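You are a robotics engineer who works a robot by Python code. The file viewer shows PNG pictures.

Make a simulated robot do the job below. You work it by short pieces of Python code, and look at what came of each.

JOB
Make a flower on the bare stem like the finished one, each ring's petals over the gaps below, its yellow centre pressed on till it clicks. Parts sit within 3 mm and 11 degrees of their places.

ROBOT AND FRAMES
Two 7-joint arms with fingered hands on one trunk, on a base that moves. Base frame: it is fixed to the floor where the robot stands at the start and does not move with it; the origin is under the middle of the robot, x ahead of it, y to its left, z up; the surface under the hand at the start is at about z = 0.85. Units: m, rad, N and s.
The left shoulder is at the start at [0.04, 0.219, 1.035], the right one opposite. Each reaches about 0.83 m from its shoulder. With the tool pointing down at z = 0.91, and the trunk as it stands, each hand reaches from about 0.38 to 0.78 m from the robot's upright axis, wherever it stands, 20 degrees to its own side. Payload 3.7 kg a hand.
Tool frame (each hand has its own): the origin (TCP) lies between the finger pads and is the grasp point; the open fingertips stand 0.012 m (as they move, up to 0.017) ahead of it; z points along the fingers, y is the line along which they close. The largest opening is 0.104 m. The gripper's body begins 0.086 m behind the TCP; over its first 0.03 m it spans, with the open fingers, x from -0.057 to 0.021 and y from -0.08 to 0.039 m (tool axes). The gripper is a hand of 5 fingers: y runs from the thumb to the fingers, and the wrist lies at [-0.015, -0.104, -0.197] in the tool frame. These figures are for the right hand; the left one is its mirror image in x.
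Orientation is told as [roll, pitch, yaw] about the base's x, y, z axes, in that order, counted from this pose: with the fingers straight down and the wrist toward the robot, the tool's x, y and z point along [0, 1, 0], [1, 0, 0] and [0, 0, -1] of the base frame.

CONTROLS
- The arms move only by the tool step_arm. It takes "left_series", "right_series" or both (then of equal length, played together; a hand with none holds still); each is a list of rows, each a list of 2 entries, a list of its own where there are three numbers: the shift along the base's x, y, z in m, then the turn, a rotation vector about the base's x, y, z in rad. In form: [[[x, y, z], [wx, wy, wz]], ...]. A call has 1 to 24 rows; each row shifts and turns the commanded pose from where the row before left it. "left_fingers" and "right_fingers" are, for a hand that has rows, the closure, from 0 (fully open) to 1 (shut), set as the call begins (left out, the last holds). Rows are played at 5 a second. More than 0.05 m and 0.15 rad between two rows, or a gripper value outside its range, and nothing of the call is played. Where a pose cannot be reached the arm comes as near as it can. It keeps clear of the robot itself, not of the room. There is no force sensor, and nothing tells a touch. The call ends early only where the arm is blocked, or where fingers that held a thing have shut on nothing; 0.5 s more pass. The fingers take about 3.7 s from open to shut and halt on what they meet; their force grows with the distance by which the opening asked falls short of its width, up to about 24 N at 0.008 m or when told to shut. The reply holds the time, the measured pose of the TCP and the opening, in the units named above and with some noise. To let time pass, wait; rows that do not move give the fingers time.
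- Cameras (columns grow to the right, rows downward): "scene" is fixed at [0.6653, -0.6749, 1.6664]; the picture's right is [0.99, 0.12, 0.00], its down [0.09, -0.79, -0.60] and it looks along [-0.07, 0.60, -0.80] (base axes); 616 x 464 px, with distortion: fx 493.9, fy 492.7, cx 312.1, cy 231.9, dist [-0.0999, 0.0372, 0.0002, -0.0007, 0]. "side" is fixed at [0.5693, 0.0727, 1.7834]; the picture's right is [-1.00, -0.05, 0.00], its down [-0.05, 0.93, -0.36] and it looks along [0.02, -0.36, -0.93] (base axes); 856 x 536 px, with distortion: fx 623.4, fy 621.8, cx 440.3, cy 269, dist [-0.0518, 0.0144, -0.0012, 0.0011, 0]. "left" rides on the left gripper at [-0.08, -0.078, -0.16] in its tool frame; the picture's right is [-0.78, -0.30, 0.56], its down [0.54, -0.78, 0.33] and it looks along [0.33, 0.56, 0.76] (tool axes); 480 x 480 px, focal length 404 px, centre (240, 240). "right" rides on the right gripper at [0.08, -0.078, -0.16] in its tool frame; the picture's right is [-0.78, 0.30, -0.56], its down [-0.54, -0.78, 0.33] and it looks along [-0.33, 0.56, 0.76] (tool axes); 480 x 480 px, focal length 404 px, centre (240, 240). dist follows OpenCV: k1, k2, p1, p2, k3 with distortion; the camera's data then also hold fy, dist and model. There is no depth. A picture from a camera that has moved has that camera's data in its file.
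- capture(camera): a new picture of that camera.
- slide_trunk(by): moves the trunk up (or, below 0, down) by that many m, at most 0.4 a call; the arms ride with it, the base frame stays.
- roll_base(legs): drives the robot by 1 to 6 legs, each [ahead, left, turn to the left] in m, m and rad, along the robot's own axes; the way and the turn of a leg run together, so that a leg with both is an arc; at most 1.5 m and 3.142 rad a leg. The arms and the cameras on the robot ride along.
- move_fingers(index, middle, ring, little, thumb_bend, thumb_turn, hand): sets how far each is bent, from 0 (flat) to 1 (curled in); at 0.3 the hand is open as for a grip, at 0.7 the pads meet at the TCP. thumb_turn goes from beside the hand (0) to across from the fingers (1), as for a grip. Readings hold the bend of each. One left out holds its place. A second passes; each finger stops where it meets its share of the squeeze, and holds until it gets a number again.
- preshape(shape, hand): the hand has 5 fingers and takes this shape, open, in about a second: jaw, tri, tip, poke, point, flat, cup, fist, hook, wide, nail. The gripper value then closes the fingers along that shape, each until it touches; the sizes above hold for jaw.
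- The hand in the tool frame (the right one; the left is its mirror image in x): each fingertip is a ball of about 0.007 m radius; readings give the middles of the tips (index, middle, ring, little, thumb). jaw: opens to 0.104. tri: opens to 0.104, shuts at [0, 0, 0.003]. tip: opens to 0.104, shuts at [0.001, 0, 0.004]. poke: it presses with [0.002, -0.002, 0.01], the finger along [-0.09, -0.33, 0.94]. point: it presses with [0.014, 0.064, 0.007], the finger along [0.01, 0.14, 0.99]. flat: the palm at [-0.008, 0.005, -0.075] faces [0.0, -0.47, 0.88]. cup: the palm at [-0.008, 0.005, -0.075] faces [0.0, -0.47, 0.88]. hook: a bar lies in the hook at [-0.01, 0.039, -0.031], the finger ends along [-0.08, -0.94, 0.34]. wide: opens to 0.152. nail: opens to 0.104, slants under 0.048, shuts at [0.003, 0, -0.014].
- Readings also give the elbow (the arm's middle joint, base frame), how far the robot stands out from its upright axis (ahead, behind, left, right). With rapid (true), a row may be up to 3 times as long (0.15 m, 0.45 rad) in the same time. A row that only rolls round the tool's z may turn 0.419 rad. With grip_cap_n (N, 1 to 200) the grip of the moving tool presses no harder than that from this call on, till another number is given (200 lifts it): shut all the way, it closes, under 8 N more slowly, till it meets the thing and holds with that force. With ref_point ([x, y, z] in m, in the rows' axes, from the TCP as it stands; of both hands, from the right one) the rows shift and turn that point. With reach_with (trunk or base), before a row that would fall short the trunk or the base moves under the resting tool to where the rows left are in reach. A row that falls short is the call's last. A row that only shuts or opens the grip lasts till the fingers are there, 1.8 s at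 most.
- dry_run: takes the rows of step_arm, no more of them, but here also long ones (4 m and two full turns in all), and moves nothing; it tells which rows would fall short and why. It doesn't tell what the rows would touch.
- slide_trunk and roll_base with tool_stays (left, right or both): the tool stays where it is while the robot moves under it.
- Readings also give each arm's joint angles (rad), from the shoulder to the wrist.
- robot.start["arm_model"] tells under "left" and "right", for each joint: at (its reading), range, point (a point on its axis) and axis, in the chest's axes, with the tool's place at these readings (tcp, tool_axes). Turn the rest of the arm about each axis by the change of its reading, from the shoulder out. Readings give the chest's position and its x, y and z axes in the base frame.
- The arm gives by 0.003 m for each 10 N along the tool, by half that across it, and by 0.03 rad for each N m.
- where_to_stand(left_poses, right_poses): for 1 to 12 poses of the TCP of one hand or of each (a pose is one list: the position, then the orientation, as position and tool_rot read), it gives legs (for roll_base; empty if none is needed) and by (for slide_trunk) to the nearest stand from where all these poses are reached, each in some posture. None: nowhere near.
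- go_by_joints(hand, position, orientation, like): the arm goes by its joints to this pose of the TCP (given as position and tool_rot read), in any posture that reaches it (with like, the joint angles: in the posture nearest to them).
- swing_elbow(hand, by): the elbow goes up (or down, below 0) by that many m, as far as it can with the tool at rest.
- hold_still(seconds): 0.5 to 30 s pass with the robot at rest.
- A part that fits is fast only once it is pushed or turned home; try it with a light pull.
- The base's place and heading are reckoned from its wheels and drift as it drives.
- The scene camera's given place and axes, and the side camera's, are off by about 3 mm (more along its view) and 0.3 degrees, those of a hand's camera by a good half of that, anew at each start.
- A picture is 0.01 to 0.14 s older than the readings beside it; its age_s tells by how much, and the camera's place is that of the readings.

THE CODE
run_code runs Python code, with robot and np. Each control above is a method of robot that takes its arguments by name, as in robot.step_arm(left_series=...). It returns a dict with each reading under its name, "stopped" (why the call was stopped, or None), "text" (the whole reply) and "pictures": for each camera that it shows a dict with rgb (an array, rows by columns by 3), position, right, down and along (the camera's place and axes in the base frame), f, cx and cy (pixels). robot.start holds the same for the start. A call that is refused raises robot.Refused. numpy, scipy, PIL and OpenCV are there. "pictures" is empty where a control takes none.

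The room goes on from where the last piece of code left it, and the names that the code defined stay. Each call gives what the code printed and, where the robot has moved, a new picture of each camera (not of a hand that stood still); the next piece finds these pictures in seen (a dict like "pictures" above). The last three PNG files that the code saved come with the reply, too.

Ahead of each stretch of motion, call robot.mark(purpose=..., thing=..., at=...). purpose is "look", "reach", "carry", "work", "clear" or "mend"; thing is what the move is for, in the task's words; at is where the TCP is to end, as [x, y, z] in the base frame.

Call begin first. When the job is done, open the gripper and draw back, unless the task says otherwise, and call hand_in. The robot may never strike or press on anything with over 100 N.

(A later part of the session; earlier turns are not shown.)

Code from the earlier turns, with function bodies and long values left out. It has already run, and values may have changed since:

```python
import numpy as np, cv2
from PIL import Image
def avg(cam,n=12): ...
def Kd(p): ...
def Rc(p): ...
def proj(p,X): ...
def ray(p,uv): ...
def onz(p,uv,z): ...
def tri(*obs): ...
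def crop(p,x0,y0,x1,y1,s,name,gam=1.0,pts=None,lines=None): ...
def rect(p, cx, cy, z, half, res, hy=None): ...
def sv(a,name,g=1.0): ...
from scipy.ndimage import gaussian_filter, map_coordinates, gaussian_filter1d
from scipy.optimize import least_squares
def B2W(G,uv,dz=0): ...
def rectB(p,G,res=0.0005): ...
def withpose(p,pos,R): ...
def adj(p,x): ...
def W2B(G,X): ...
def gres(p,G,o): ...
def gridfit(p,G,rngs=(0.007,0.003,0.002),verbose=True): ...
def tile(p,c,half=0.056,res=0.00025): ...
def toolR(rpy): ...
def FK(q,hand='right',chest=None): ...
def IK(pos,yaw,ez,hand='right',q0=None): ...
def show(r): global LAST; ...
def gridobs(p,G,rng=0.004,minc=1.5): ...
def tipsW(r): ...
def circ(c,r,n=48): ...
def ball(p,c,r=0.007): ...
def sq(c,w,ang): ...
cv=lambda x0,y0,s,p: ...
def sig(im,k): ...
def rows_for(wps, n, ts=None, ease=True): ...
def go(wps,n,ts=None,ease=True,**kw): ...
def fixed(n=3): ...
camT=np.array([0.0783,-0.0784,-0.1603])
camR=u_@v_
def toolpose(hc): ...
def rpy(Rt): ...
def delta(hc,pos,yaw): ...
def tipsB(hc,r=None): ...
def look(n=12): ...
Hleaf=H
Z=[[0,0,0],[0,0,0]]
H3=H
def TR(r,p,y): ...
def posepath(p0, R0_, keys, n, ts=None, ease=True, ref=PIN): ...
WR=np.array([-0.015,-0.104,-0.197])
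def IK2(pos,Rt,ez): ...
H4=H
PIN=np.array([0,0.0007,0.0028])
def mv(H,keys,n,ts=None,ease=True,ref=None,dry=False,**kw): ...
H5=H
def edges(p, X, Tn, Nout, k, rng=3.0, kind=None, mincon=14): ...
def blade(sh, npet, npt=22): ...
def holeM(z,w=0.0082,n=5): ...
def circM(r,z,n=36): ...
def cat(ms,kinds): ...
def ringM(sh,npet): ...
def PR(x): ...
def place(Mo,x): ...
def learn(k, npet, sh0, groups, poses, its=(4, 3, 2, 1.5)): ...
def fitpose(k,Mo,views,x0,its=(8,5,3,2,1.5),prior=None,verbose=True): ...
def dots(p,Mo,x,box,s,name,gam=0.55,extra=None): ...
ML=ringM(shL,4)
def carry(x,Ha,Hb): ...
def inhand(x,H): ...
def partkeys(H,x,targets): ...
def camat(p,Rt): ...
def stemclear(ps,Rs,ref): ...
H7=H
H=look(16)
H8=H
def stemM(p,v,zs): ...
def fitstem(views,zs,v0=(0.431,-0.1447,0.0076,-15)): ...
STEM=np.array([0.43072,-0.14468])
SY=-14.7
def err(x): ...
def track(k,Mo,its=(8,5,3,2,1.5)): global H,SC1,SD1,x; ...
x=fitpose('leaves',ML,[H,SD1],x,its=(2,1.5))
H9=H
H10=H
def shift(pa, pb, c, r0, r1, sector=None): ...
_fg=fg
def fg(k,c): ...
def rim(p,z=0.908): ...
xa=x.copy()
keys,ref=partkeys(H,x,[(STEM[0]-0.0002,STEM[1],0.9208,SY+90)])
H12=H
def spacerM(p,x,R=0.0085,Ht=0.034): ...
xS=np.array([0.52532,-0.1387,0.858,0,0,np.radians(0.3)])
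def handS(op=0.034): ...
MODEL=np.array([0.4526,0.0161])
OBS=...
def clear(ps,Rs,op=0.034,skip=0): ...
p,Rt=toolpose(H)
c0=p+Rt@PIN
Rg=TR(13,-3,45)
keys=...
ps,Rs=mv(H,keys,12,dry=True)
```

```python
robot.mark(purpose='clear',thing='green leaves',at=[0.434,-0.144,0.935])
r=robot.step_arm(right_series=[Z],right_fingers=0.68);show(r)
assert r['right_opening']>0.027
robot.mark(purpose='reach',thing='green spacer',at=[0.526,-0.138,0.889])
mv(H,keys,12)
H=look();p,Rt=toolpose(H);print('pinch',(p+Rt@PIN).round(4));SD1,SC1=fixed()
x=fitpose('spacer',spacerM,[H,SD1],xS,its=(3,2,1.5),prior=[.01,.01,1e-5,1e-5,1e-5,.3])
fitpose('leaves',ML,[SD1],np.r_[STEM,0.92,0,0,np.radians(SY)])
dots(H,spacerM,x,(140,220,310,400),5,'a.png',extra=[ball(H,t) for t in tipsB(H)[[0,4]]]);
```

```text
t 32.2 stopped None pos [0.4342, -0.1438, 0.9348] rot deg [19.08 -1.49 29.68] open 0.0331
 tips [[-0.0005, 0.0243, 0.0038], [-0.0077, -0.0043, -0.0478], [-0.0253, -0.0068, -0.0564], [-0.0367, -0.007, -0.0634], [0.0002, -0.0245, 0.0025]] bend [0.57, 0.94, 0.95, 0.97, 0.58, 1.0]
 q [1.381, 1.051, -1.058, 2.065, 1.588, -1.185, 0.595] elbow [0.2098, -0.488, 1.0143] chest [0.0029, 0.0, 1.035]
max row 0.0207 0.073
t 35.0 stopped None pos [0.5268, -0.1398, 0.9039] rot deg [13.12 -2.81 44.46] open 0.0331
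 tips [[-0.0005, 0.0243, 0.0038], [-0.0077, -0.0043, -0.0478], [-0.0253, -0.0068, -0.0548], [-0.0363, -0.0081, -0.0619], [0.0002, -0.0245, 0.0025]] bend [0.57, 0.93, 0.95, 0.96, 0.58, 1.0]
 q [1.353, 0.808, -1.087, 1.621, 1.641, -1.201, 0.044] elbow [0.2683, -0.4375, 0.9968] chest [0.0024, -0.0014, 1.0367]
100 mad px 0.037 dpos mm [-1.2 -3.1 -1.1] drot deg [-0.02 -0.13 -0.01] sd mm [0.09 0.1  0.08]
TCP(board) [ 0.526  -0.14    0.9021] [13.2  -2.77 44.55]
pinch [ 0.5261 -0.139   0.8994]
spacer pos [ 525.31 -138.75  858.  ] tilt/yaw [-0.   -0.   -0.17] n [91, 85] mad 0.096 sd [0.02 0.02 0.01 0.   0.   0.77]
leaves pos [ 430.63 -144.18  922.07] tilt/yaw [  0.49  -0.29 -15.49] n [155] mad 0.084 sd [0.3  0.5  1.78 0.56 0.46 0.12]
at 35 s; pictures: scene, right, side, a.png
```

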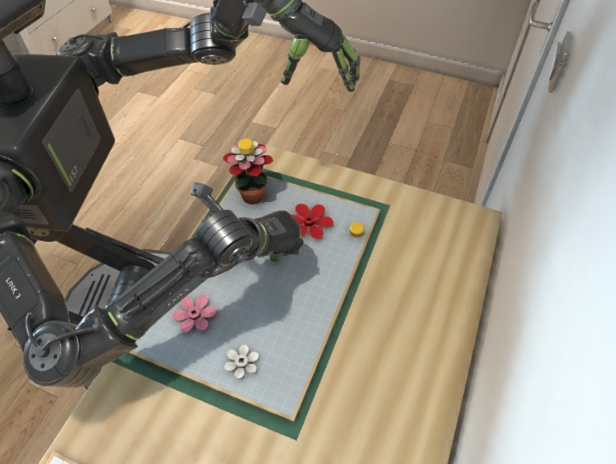

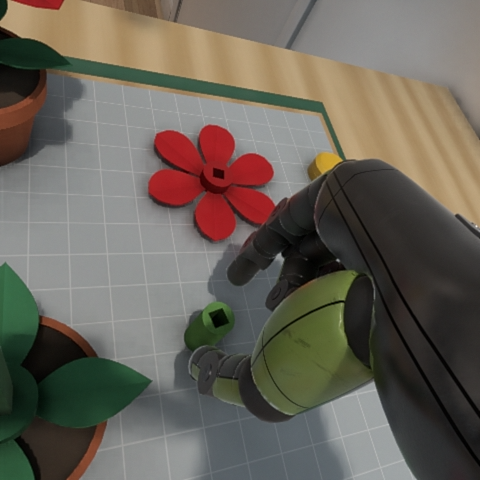

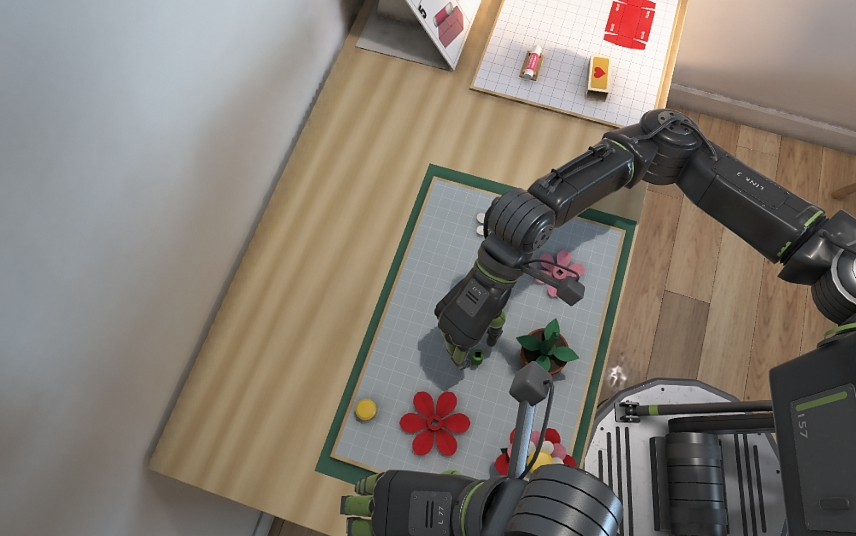

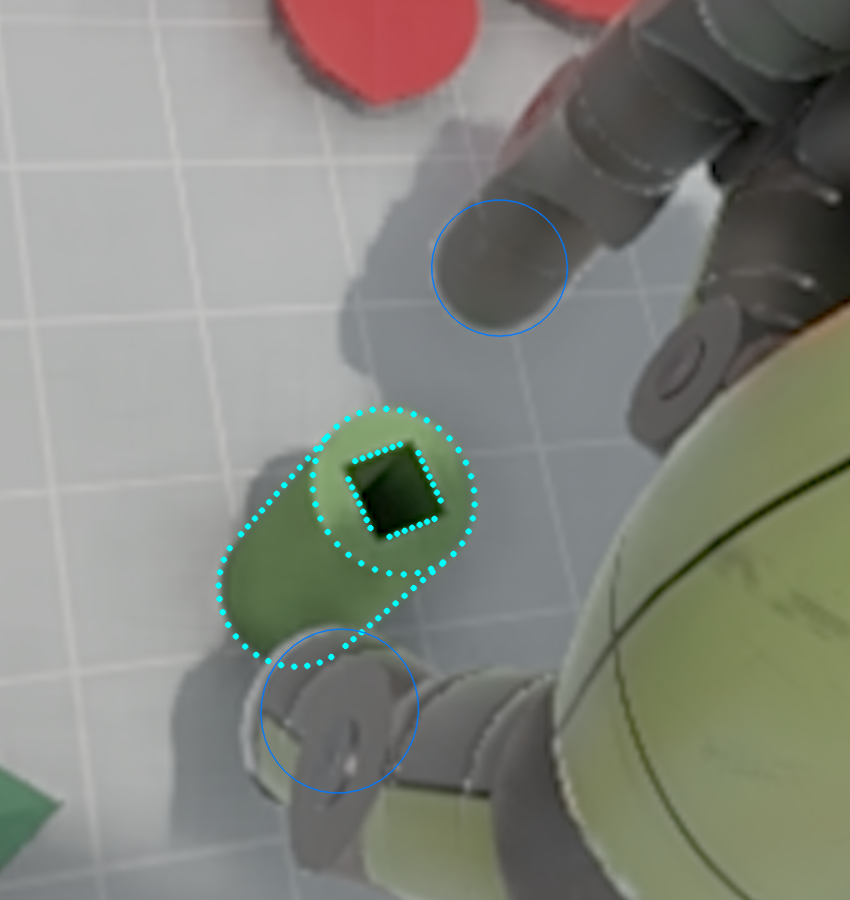

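```python
H13=H
PIN=np.array([0,0.0003,0.003])
mv(H,[((xS[0],xS[1],0.884),TR(13,-2,45))],3)
H=look();p,Rt=toolpose(H);c0=p+Rt@PIN;print('pinch',c0.round(4))
x=fitpose('spacer',spacerM,[H],xS,its=(3,2,1.5),prior=[.01,.01,1e-5,1e-5,1e-5,.3])
e=x[:2]-c0[:2];u=np.array([np.cos(np.pi/4),np.sin(np.pi/4)]);print('along,lat mm',e@u*1000,e@[-u[1],u[0]]*1000)
dots(H,spacerM,x,(140,220,310,400),5,'a.png',extra=[ball(H,t) for t in tipsB(H)[[0,4]]]);
```

```text
max row 0.0072 0.008
t 35.9 stopped None pos [0.5259, -0.1381, 0.8875] rot deg [12.95 -2.35 44.92] open 0.0331
 tips [[-0.0005, 0.0243, 0.0038], [-0.0077, -0.0043, -0.0478], [-0.0253, -0.0068, -0.0548], [-0.0363, -0.0081, -0.0619], [0.0002, -0.0245, 0.0025]] bend [0.57, 0.93, 0.95, 0.96, 0.58, 1.0]
 q [1.325, 0.806, -1.094, 1.625, 1.627, -1.182, 0.026] elbow [0.2662, -0.4371, 0.9926] chest [0.0025, -0.0014, 1.0366]
94 mad px 0.038 dpos mm [ 0.3 -2.4 -1.3] drot deg [-0.06 -0.   -0.13] sd mm [0.08 0.1  0.08]
TCP(board) [ 0.5255 -0.1387  0.8865] [13.04 -2.43 45.1 ]
pinch [ 0.5254 -0.1379  0.8836]
spacer pos [ 525.27 -138.77  858.  ] tilt/yaw [-0.   -0.   -0.04] n [95] mad 0.131 sd [0.03 0.02 0.01 0.   0.   0.88]
along,lat mm -0.6454469250906152 -0.5209524566589351
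at 36 s; pictures: scene, right, side, a.png
```

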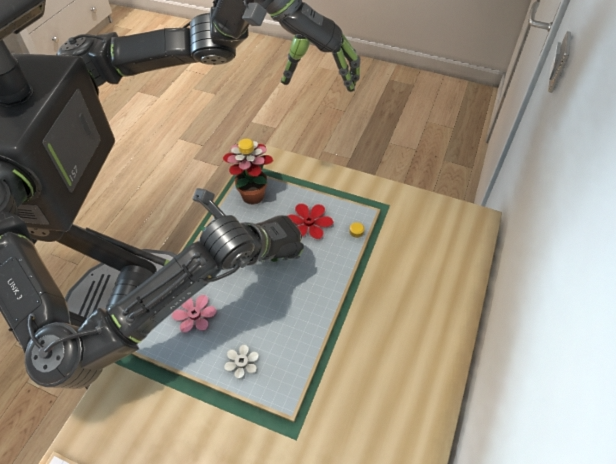

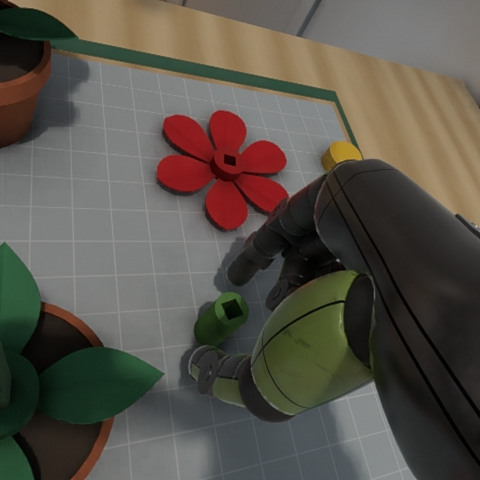

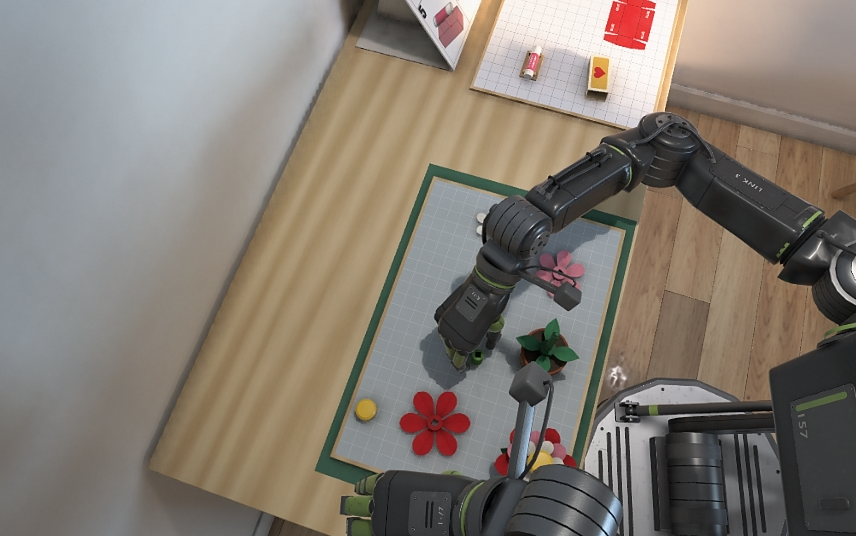

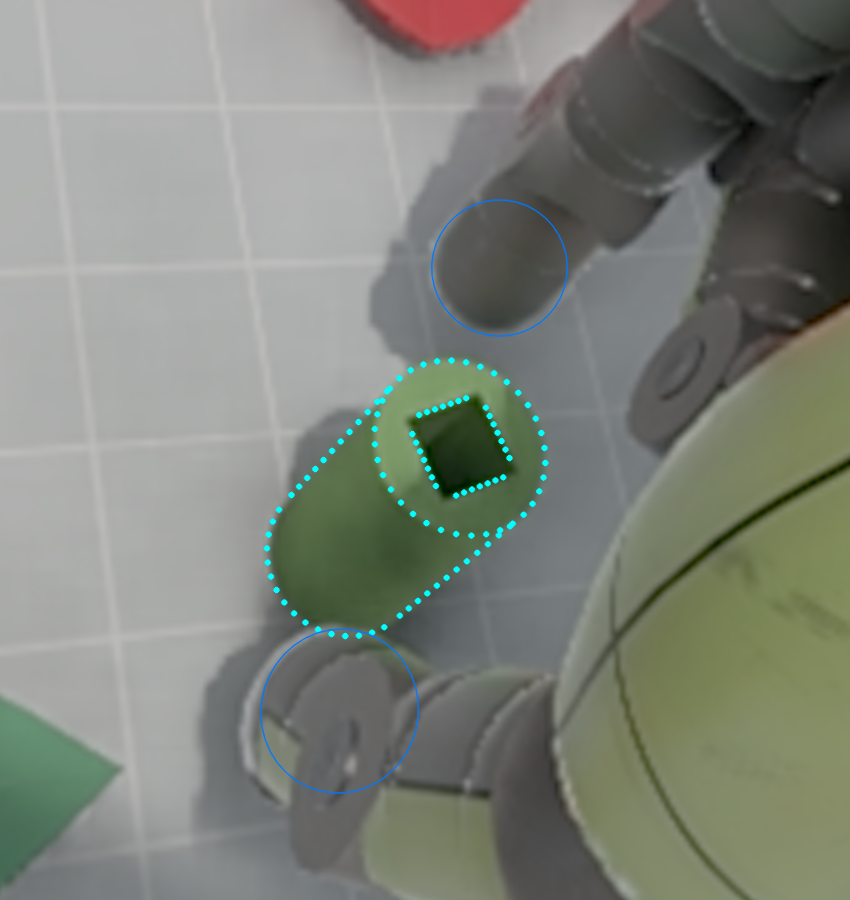

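```python
H14=H
r=robot.step_arm(right_series=[Z],right_fingers=1.0,grip_cap_n=5);show(r)
H=look(16);SD1,SC1=fixed()
x=fitpose('spacer',spacerM,[H],x,its=(6,4,3,2,1.5),prior=[.01,.01,3e-4,.2,.2,.3]);inhand(x,H)
dots(H,spacerM,x,(170,260,280,380),8,'a.png',extra=[ball(H,t) for t in tipsB(H)[[0,4]]]);
dots(SD1,spacerM,x,(455,335,500,380),16,'b.png');
```

```text
t 37.4 stopped None pos [0.5259, -0.1384, 0.8877] rot deg [12.95 -2.35 44.92] open 0.0128
 tips [[0.0006, 0.015, 0.0039], [-0.0077, -0.0026, -0.0522], [-0.0255, -0.0077, -0.0601], [-0.0361, -0.0081, -0.0653], [0.0, -0.0126, 0.003]] bend [0.64, 0.96, 0.98, 0.99, 0.65, 1.0]
 q [1.325, 0.808, -1.094, 1.625, 1.627, -1.183, 0.028] elbow [0.2648, -0.4383, 0.9897] chest [0.0024, -0.0014, 1.0367]
100 mad px 0.035 dpos mm [ 0.4 -2.4 -1.4] drot deg [-0.07 -0.01 -0.13] sd mm [0.07 0.09 0.08]
TCP(board) [ 0.5256 -0.1391  0.8866] [13.02 -2.43 45.07]
spacer pos [ 525.58 -138.53  858.15] tilt/yaw [-0.85  0.87  1.06] n [84] mad 0.133 sd [0.2  0.16 0.25 0.25 0.24 1.12]
 in hand: pos [-6.06 -0.81 27.79] axis [ 0.225  0.064 -0.972] x [-0.687  0.718 -0.112]
at 37 s; pictures: scene, right, side, a.png, b.png
```

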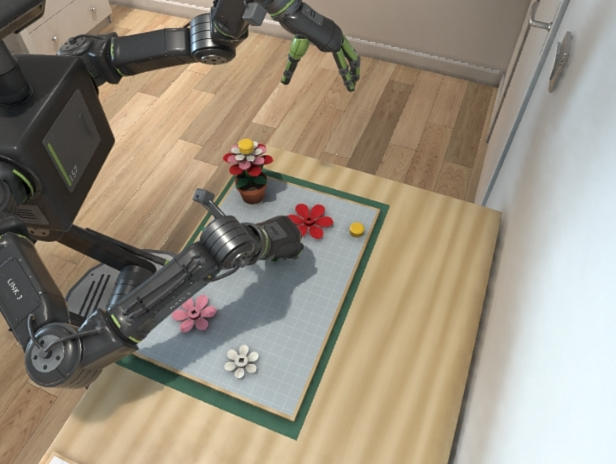

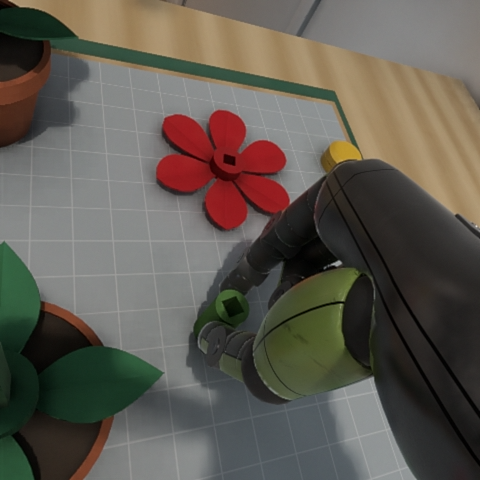

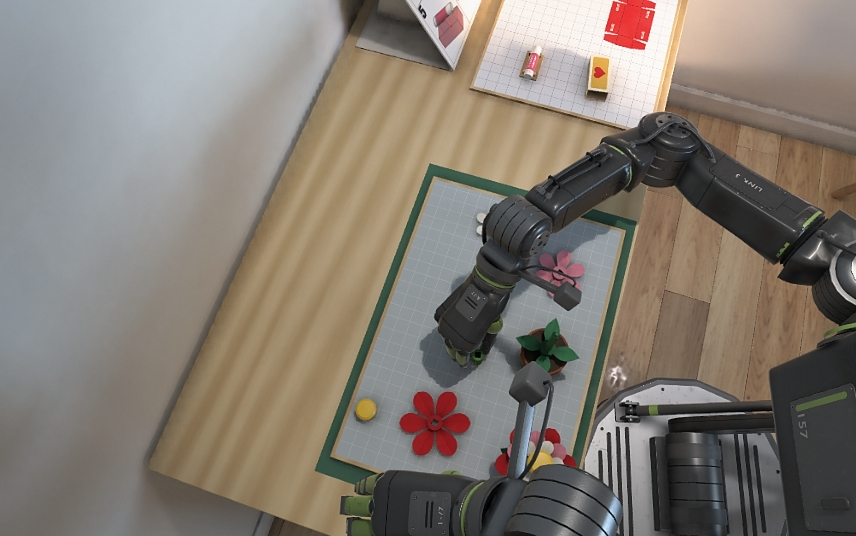

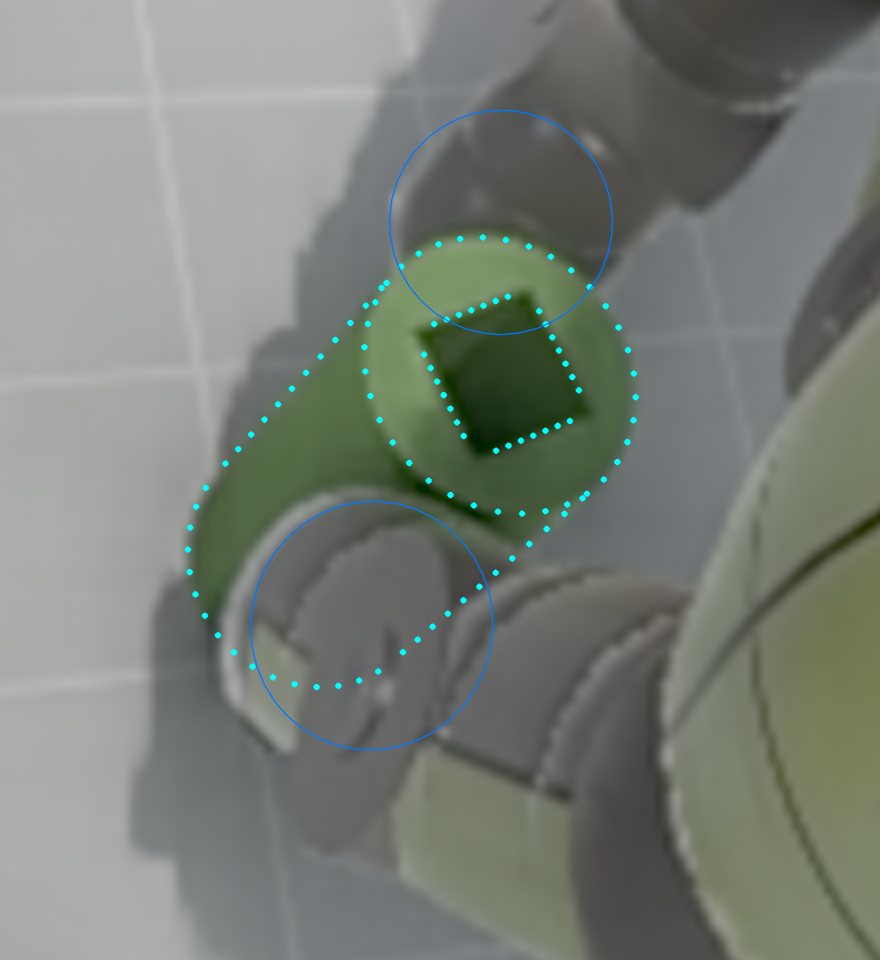

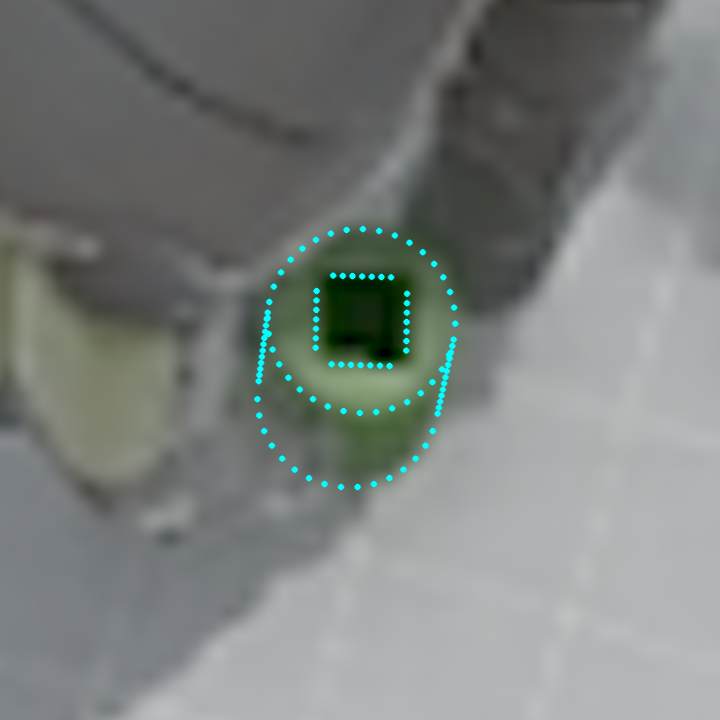

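```python
H15=H;xS15=x.copy()
xl=fitpose('leaves',ML,[H13,H14,SD1],np.r_[STEM,0.92,0,0,np.radians(SY)],its=(3,2,1.5))
fitstem([H12,SD1],np.linspace(0.95,0.993,20))
keys,ref=partkeys(H,x,[(0.5255,-0.139,0.90,0),(0.50,-0.148,0.985,-7),(0.46,-0.158,1.018,-13),(0.440,-0.156,1.015,SY)])
p,Rt=toolpose(H);rows,ps,Rs=posepath(p,Rt,keys,13,ref=ref);clear(ps,Rs,0.017);stemclear(ps,Rs,ref)
```

```text
leaves pos [ 430.3  -144.97  919.54] tilt/yaw [ -0.09   0.07 -15.6 ] n [81, 75, 156] mad 0.132 sd [0.02 0.03 0.08 0.15 0.12 0.03]
stem [ 430.61 -144.71    8.12  -13.42] [30, 13] 0.10433639650841171
max row 0.024 0.042
   stem thumb step 13 gap 0.028
   pot thIP step 2 gap 0.034
   leaves thMCP step 1 gap 0.022
 part dist/z [(0.095, 0.858), (0.095, 0.863), (0.095, 0.873), (0.095, 0.888), (0.095, 0.906), (0.092, 0.927), (0.085, 0.95), (0.076, 0.972), (0.066, 0.99), (0.053, 1.007), (0.039, 1.017), (0.027, 1.018), (0.019, 1.016), (0.015, 1.015)]
at 37 s; pictures: none, as the robot has not moved
```

```python
robot.mark(purpose='carry',thing='green spacer',at=[0.432,-0.145,0.959])
r=robot.step_arm(right_series=rows);show(r)
H=look(16);SD1,SC1=fixed()
x0=carry(xS15,H15,H)
x=fitpose('spacer',spacerM,[H],x0,its=(6,4,3,2,1.5),prior=[.01,.01,5e-4,.2,.2,.3]);inhand(x,H)
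x=fitpose('spacer',spacerM,[H,SD1,SC1],x,its=(2,1.5),prior=[.01,.01,1e-3,.2,.2,.3]);inhand(x,H)
ex=lambda p:[proj(p,sq([*STEM,0.996],0.008,SY)),ball(p,np.r_[STEM,1.0035],0.0023)]
dots(H,spacerM,x,(150,270,270,390),8,'a.png',extra=ex(H));
def both(Mo,x,hw=25,s=14):
    o=[]
    for p in(SD1,SC1):
        u=proj(p,x[:3])[0].round().astype(int);o.append(dots(p,Mo,x,(u[0]-hw,u[1]-hw,u[0]+hw,u[1]+hw),s,None,extra=ex(p)))
    Image.fromarray(np.hstack(o)).save('b.png')
both(spacerM,x)
```

```text
t 40.4 stopped None pos [0.4388, -0.1559, 1.0437] rot deg [12.66 -3.27 29.74] open 0.0111
 tips [[-0.0002, 0.0121, 0.0037], [-0.008, -0.0018, -0.0566], [-0.0257, -0.0059, -0.0636], [-0.0371, -0.0053, -0.0685], [-0.0004, -0.0133, 0.0034]] bend [0.64, 0.99, 1.0, 1.0, 0.66, 1.0]
 q [1.644, 0.949, -0.984, 1.936, 1.67, -1.442, 0.59] elbow [0.2365, -0.4689, 1.0622] chest [0.0023, -0.0018, 1.0367]
203 mad px 0.035 dpos mm [-0.6 -2.1 -1.3] drot deg [-0.06  0.05  0.09] sd mm [0.16 0.14 0.12]
TCP(board) [ 0.4385 -0.1566  1.0414] [12.63 -3.23 29.81]
spacer pos [ 439.32 -156.38 1012.53] tilt/yaw [ -0.46  -0.65 -13.55] n [78] mad 0.17 sd [0.22 0.07 0.41 0.14 0.17 1.  ]
 in hand: pos [-6.51 -0.83 28.17] axis [ 0.231  0.05  -0.972] x [-0.676  0.727 -0.123]
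spacer pos [ 438.99 -156.47 1012.93] tilt/yaw [ -0.62  -0.51 -13.4 ] n [77, 78, 12] mad 0.128 sd [0.14 0.07 0.08 0.14 0.23 0.91]
 in hand: pos [-6.34 -1.14 27.78] axis [ 0.232  0.054 -0.971] x [-0.675  0.728 -0.12 ]
at 40 s; pictures: scene, right, side, a.png, b.png
```

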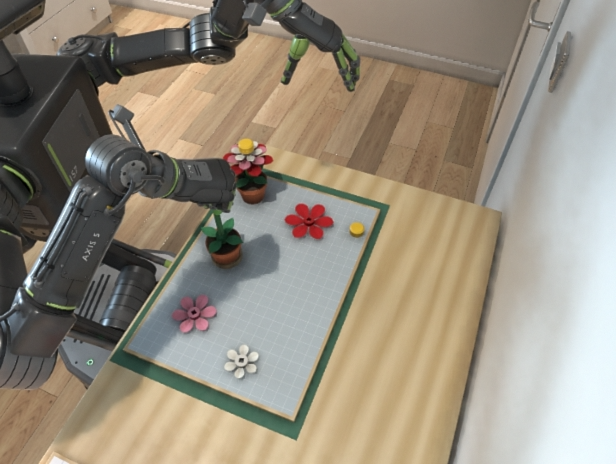

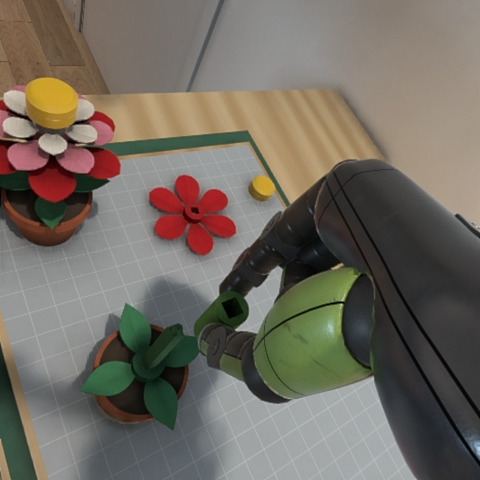

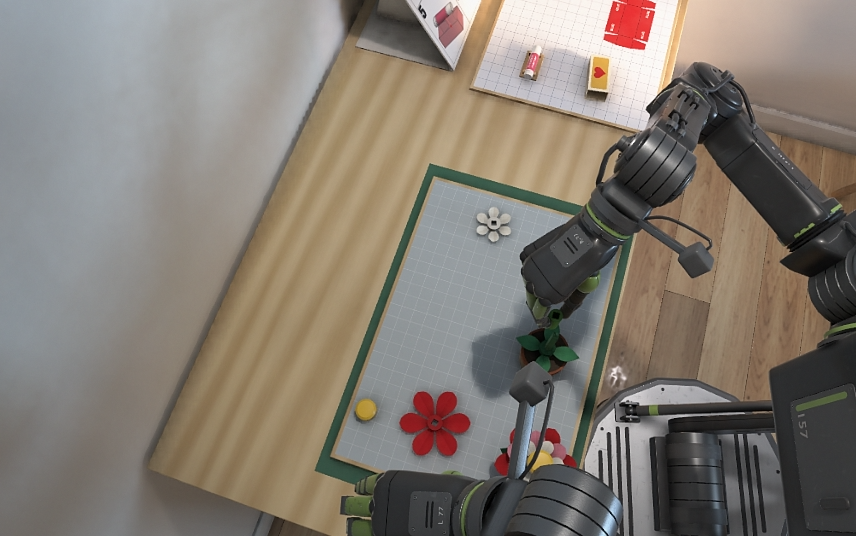

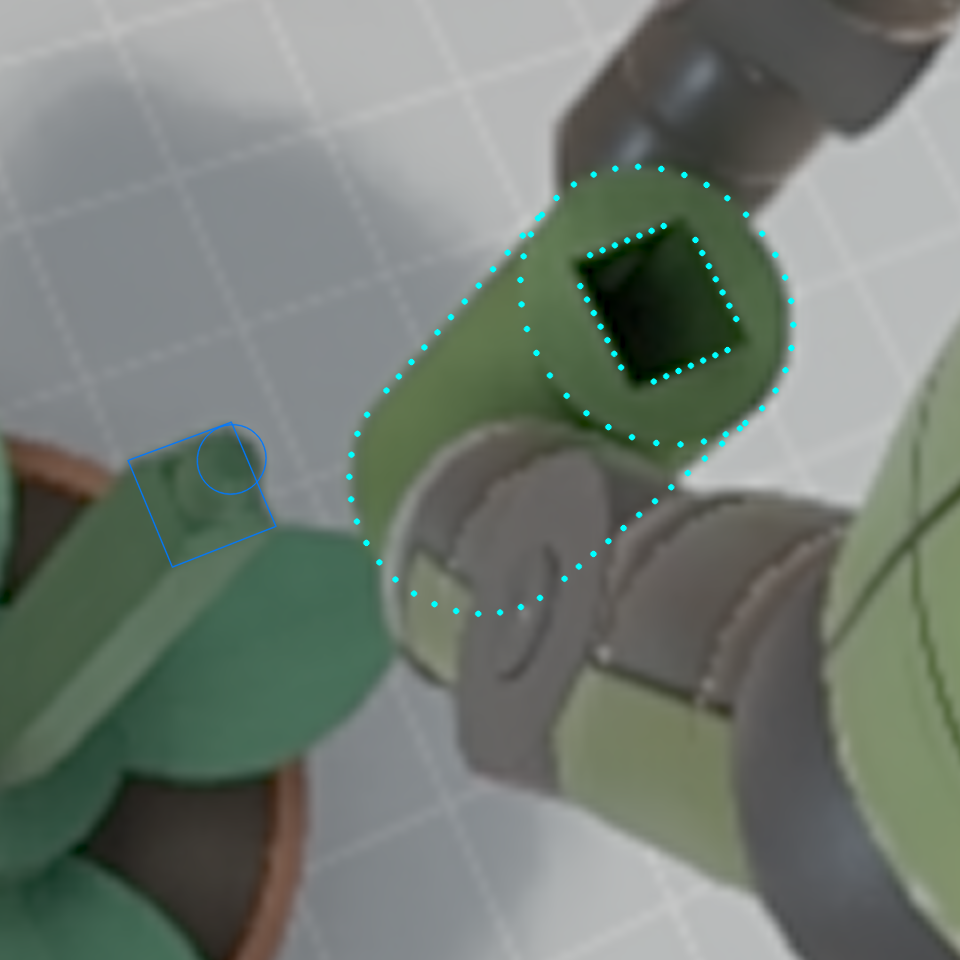

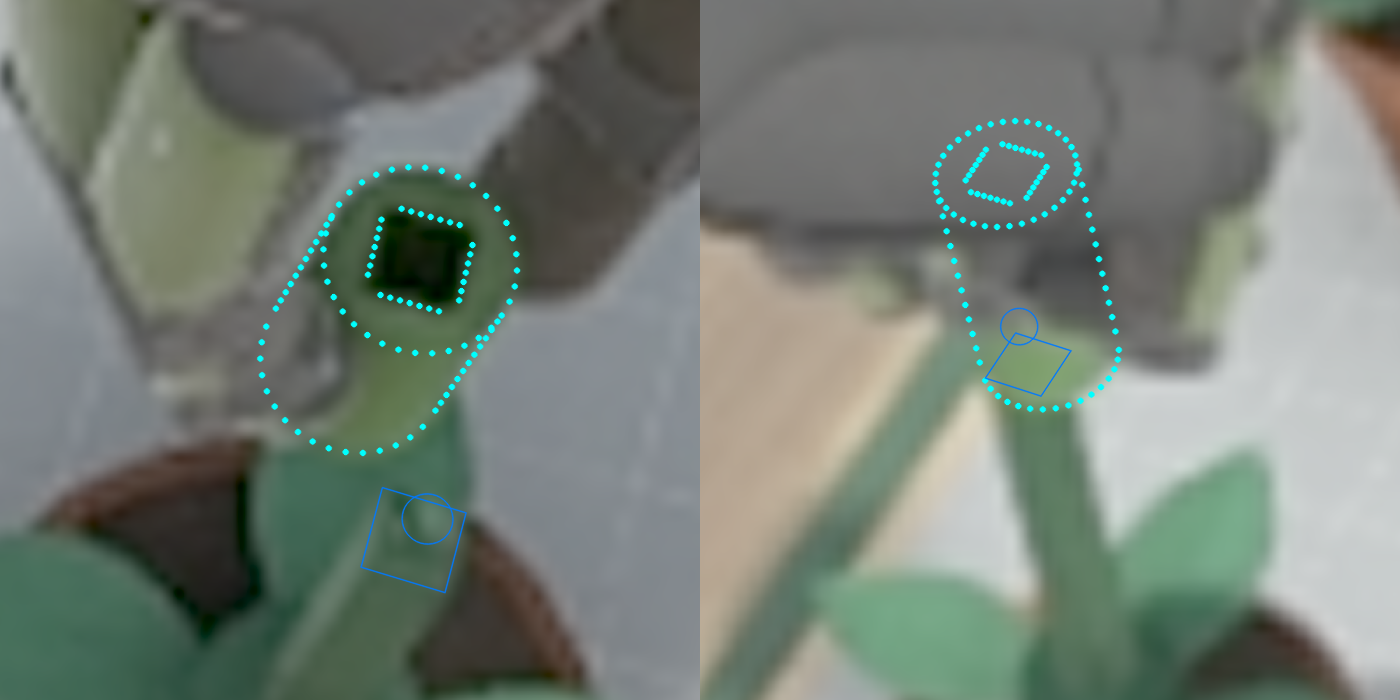

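```python
H16=H
xl=fitpose('leaves',ML,[H,SD1,SC1],xl,its=(2,1.5))
STEM=np.array([0.43045,-0.14485]);SY=-15.0
def track(k,Mo,its=(6,4,3,2,1.5),pz=1e-3):
    global H,x,SD1,SC1
    Hp=H;H=look(16);SD1,SC1=fixed();pr=[.01,.01,pz,.2,.2,.3]
    x1=fitpose(k,Mo,[H],carry(x,Hp,H),its=its,prior=pr);x=fitpose(k,Mo,[H,SD1,SC1],x1,its=(2,1.5),prior=pr);inhand(x,H);err(x)
keys,ref=partkeys(H,x,[(STEM[0]+0.001,STEM[1]-0.0015,1.0115,SY),(STEM[0],STEM[1],1.009,SY)])
mv(H,keys,4,ref=ref)
track('spacer',spacerM)
dots(H,spacerM,x,(150,270,270,390),8,'a.png',extra=ex(H));both(spacerM,x)
```

```text
leaves pos [ 430.25 -144.96  919.45] tilt/yaw [  0.23  -0.18 -15.5 ] n [173, 134, 152] mad 0.135 sd [0.03 0.03 0.07 0.15 0.15 0.04]
max row 0.0053 0.016
t 41.5 stopped None pos [0.4319, -0.1448, 1.0401] rot deg [13.58 -3.55 28.13] open 0.0111
 tips [[-0.0002, 0.0121, 0.0037], [-0.008, -0.0018, -0.0566], [-0.0246, -0.0055, -0.0639], [-0.0371, -0.0053, -0.0685], [0.0003, -0.0135, 0.0028]] bend [0.64, 0.99, 1.0, 1.0, 0.66, 1.0]
 q [1.67, 0.951, -1.018, 1.977, 1.665, -1.415, 0.67] elbow [0.2356, -0.4709, 1.0644] chest [0.0011, -0.002, 1.0343]
181 mad px 0.044 dpos mm [ 0.4 -3.  -1.2] drot deg [-0.02 -0.02  0.1 ] sd mm [0.16 0.16 0.13]
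TCP(board) [ 0.4313 -0.1452  1.0389] [13.75 -3.47 28.14]
spacer pos [ 431.36 -143.88 1009.81] tilt/yaw [  0.79   0.63 -17.45] n [82] mad 0.161 sd [0.26 0.09 0.48 0.14 0.19 0.99]
spacer pos [ 430.93 -143.95 1010.65] tilt/yaw [  0.8    0.54 -17.55] n [82, 82, 7] mad 0.115 sd [0.09 0.06 0.07 0.13 0.15 0.85]
 in hand: pos [-5.48 -1.46 27.75] axis [ 0.221  0.062 -0.973] x [-0.708  0.696 -0.116]
 off stem mm [0.48 0.9 ] z 1010.7 tilt [0.8  0.54] yaw err -2.55
at 42 s; pictures: scene, right, side, a.png, b.png
```

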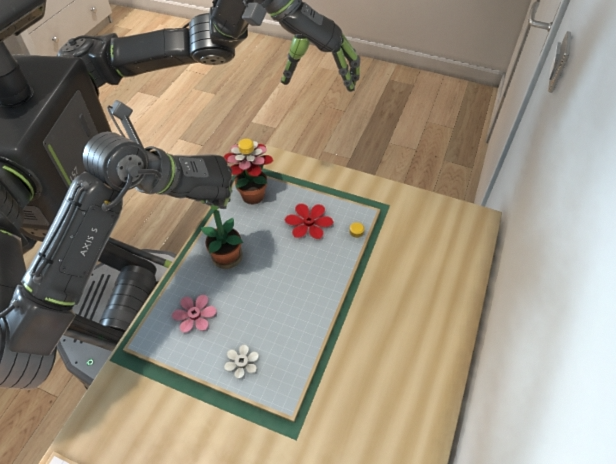

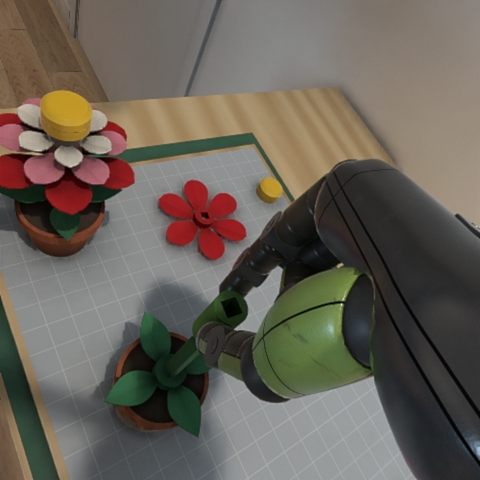

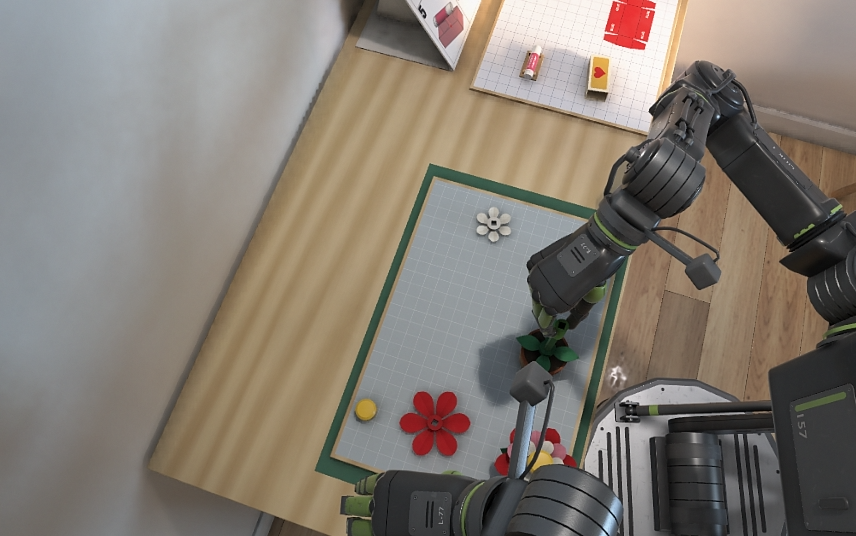

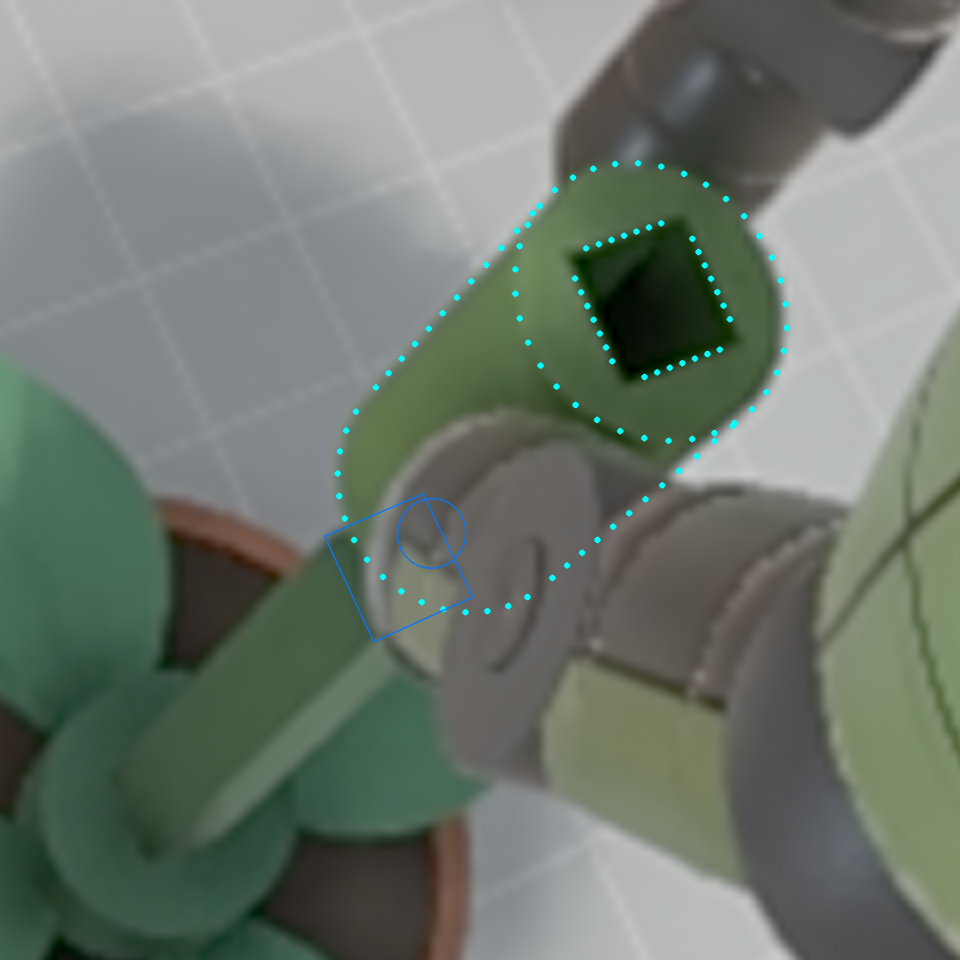

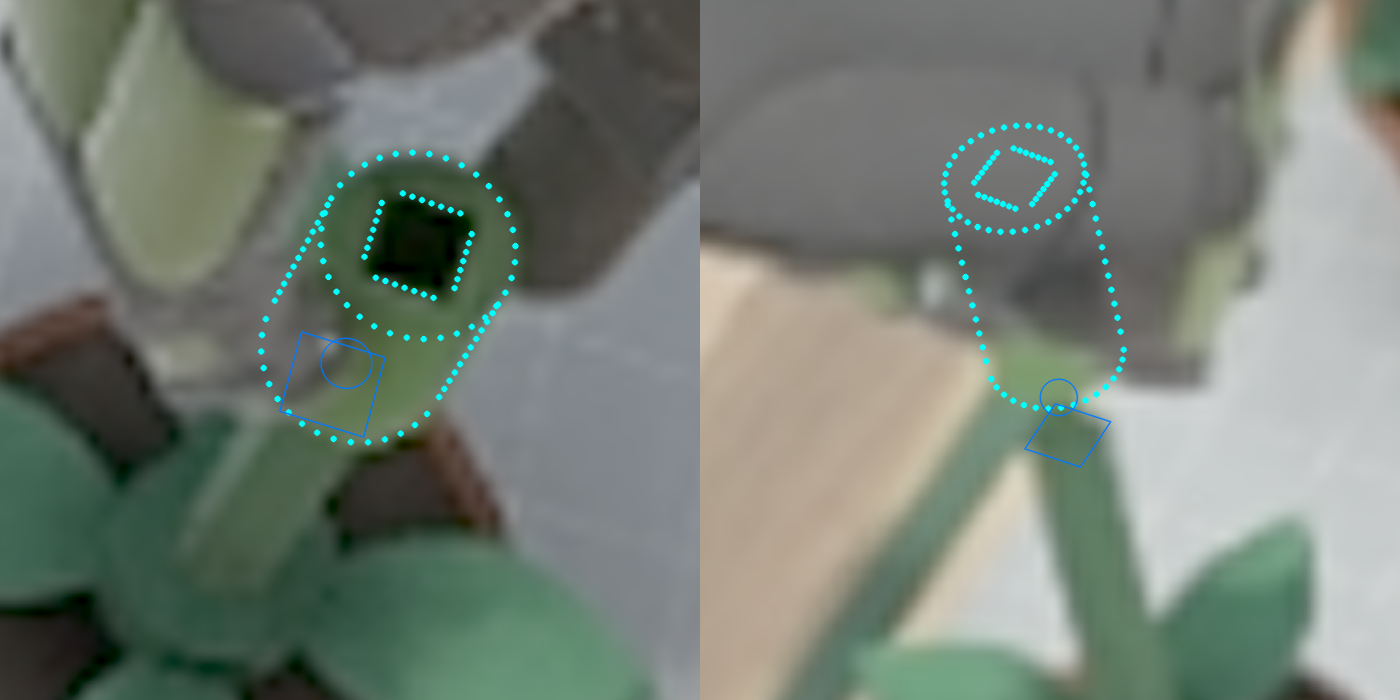

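```python
xa=x.copy();xa[3:5]*=0.5;xa[5]+=np.radians(0.7)
keys,ref=partkeys(H,xa,[(STEM[0]+0.0002,STEM[1]+0.0002,1.008,SY),(STEM[0]+0.0002,STEM[1]+0.0002,0.9995,SY)])
mv(H,keys,4,ref=ref)
track('spacer',spacerM)
dots(H,spacerM,x,(150,270,270,390),8,'a.png',extra=ex(H));
```

```text
max row 0.0047 0.019
t 42.7 stopped None pos [0.4314, -0.1459, 1.0294] rot deg [13.29 -3.21 29.56] open 0.0111
 tips [[-0.0002, 0.0121, 0.0037], [-0.008, -0.0018, -0.0566], [-0.0246, -0.0055, -0.0639], [-0.0371, -0.0053, -0.0685], [0.0003, -0.0135, 0.0028]] bend [0.64, 0.99, 1.0, 1.0, 0.66, 1.0]
 q [1.644, 0.96, -1.021, 1.986, 1.663, -1.4, 0.635] elbow [0.2351, -0.4659, 1.0598] chest [0.0011, -0.002, 1.0344]
176 mad px 0.035 dpos mm [ 0.5 -1.5 -1.5] drot deg [-0.02 -0.14 -0.05] sd mm [0.15 0.15 0.12]
TCP(board) [ 0.4312 -0.146   1.028 ] [13.26 -3.18 29.72]
spacer pos [ 431.31 -144.93  998.76] tilt/yaw [  0.25   0.68 -16.1 ] n [77] mad 0.166 sd [0.34 0.1  0.52 0.16 0.3  0.95]
spacer pos [ 430.82 -145.03  999.56] tilt/yaw [  0.17   0.7  -15.95] n [77, 80, 6] mad 0.16 sd [0.13 0.07 0.09 0.14 0.21 0.91]
 in hand: pos [-5.51 -1.48 27.86] axis [ 0.221  0.065 -0.973] x [-0.708  0.697 -0.114]
 off stem mm [ 0.37 -0.18] z 999.6 tilt [0.17 0.7 ] yaw err -0.95
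at 43 s; pictures: scene, right, side, a.png
```

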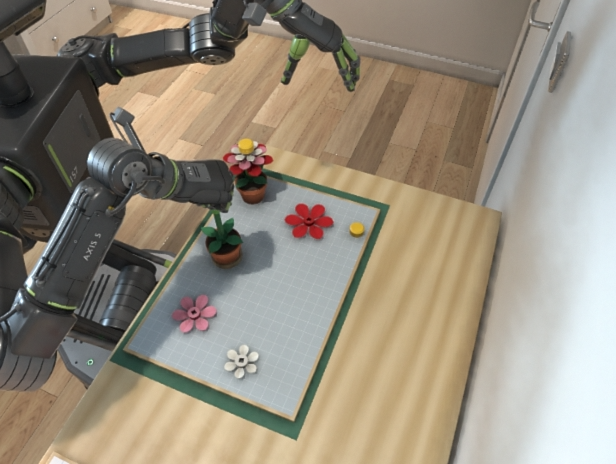

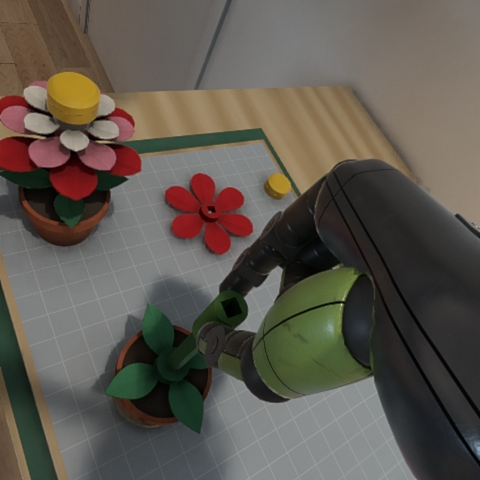

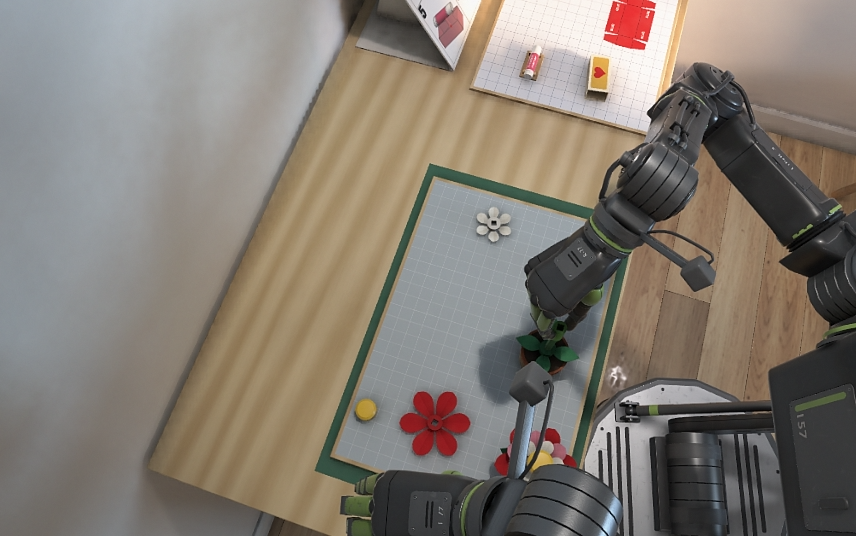

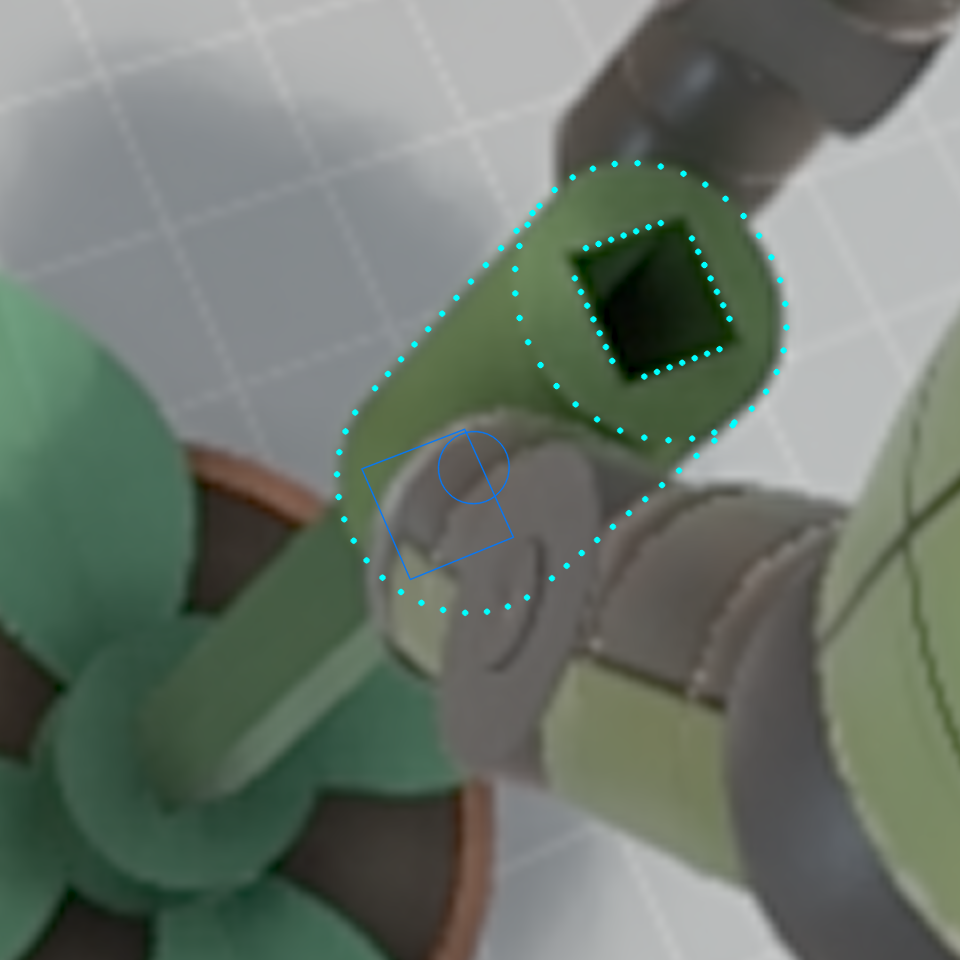

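```python
xa=x.copy();xa[3:5]*=0.3;xa[5]+=np.radians(0.3)
keys,ref=partkeys(H,xa,[(STEM[0]+0.0002,STEM[1],0.9915,SY)])
mv(H,keys,3,ease=False,ref=ref)
track('spacer',spacerM)
dots(H,spacerM,x,(150,270,270,390),8,'a.png',extra=ex(H));
```

```text
max row 0.0027 0.004
t 43.8 stopped None pos [0.4326, -0.1441, 1.0218] rot deg [13.12 -3.61 30.19] open 0.0111
 tips [[-0.0002, 0.0121, 0.0037], [-0.008, -0.0018, -0.0566], [-0.0246, -0.0055, -0.0639], [-0.0371, -0.0053, -0.0685], [0.0003, -0.0135, 0.0028]] bend [0.64, 0.99, 1.0, 1.0, 0.66, 1.0]
 q [1.621, 0.972, -1.021, 2.002, 1.655, -1.377, 0.625] elbow [0.2299, -0.4699, 1.0526] chest [0.001, -0.0021, 1.0344]
171 mad px 0.035 dpos mm [ 0.3 -1.6 -2.8] drot deg [ 0.   -0.03  0.02] sd mm [0.14 0.15 0.12]
TCP(board) [ 0.4313 -0.1457  1.02  ] [13.2  -3.53 30.27]
spacer pos [ 430.93 -144.73  991.11] tilt/yaw [  0.22   1.04 -15.31] n [81] mad 0.149 sd [0.39 0.12 0.52 0.18 0.33 0.96]
spacer pos [ 430.55 -144.81  991.58] tilt/yaw [  0.13   1.22 -15.46] n [81, 77, 7] mad 0.142 sd [0.16 0.07 0.09 0.14 0.27 0.9 ]
 in hand: pos [-5.33 -1.93 27.9 ] axis [ 0.215  0.079 -0.973] x [-0.712  0.695 -0.101]
 off stem mm [0.1  0.04] z 991.6 tilt [0.13 1.22] yaw err -0.46
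at 44 s; pictures: scene, right, side, a.png
```

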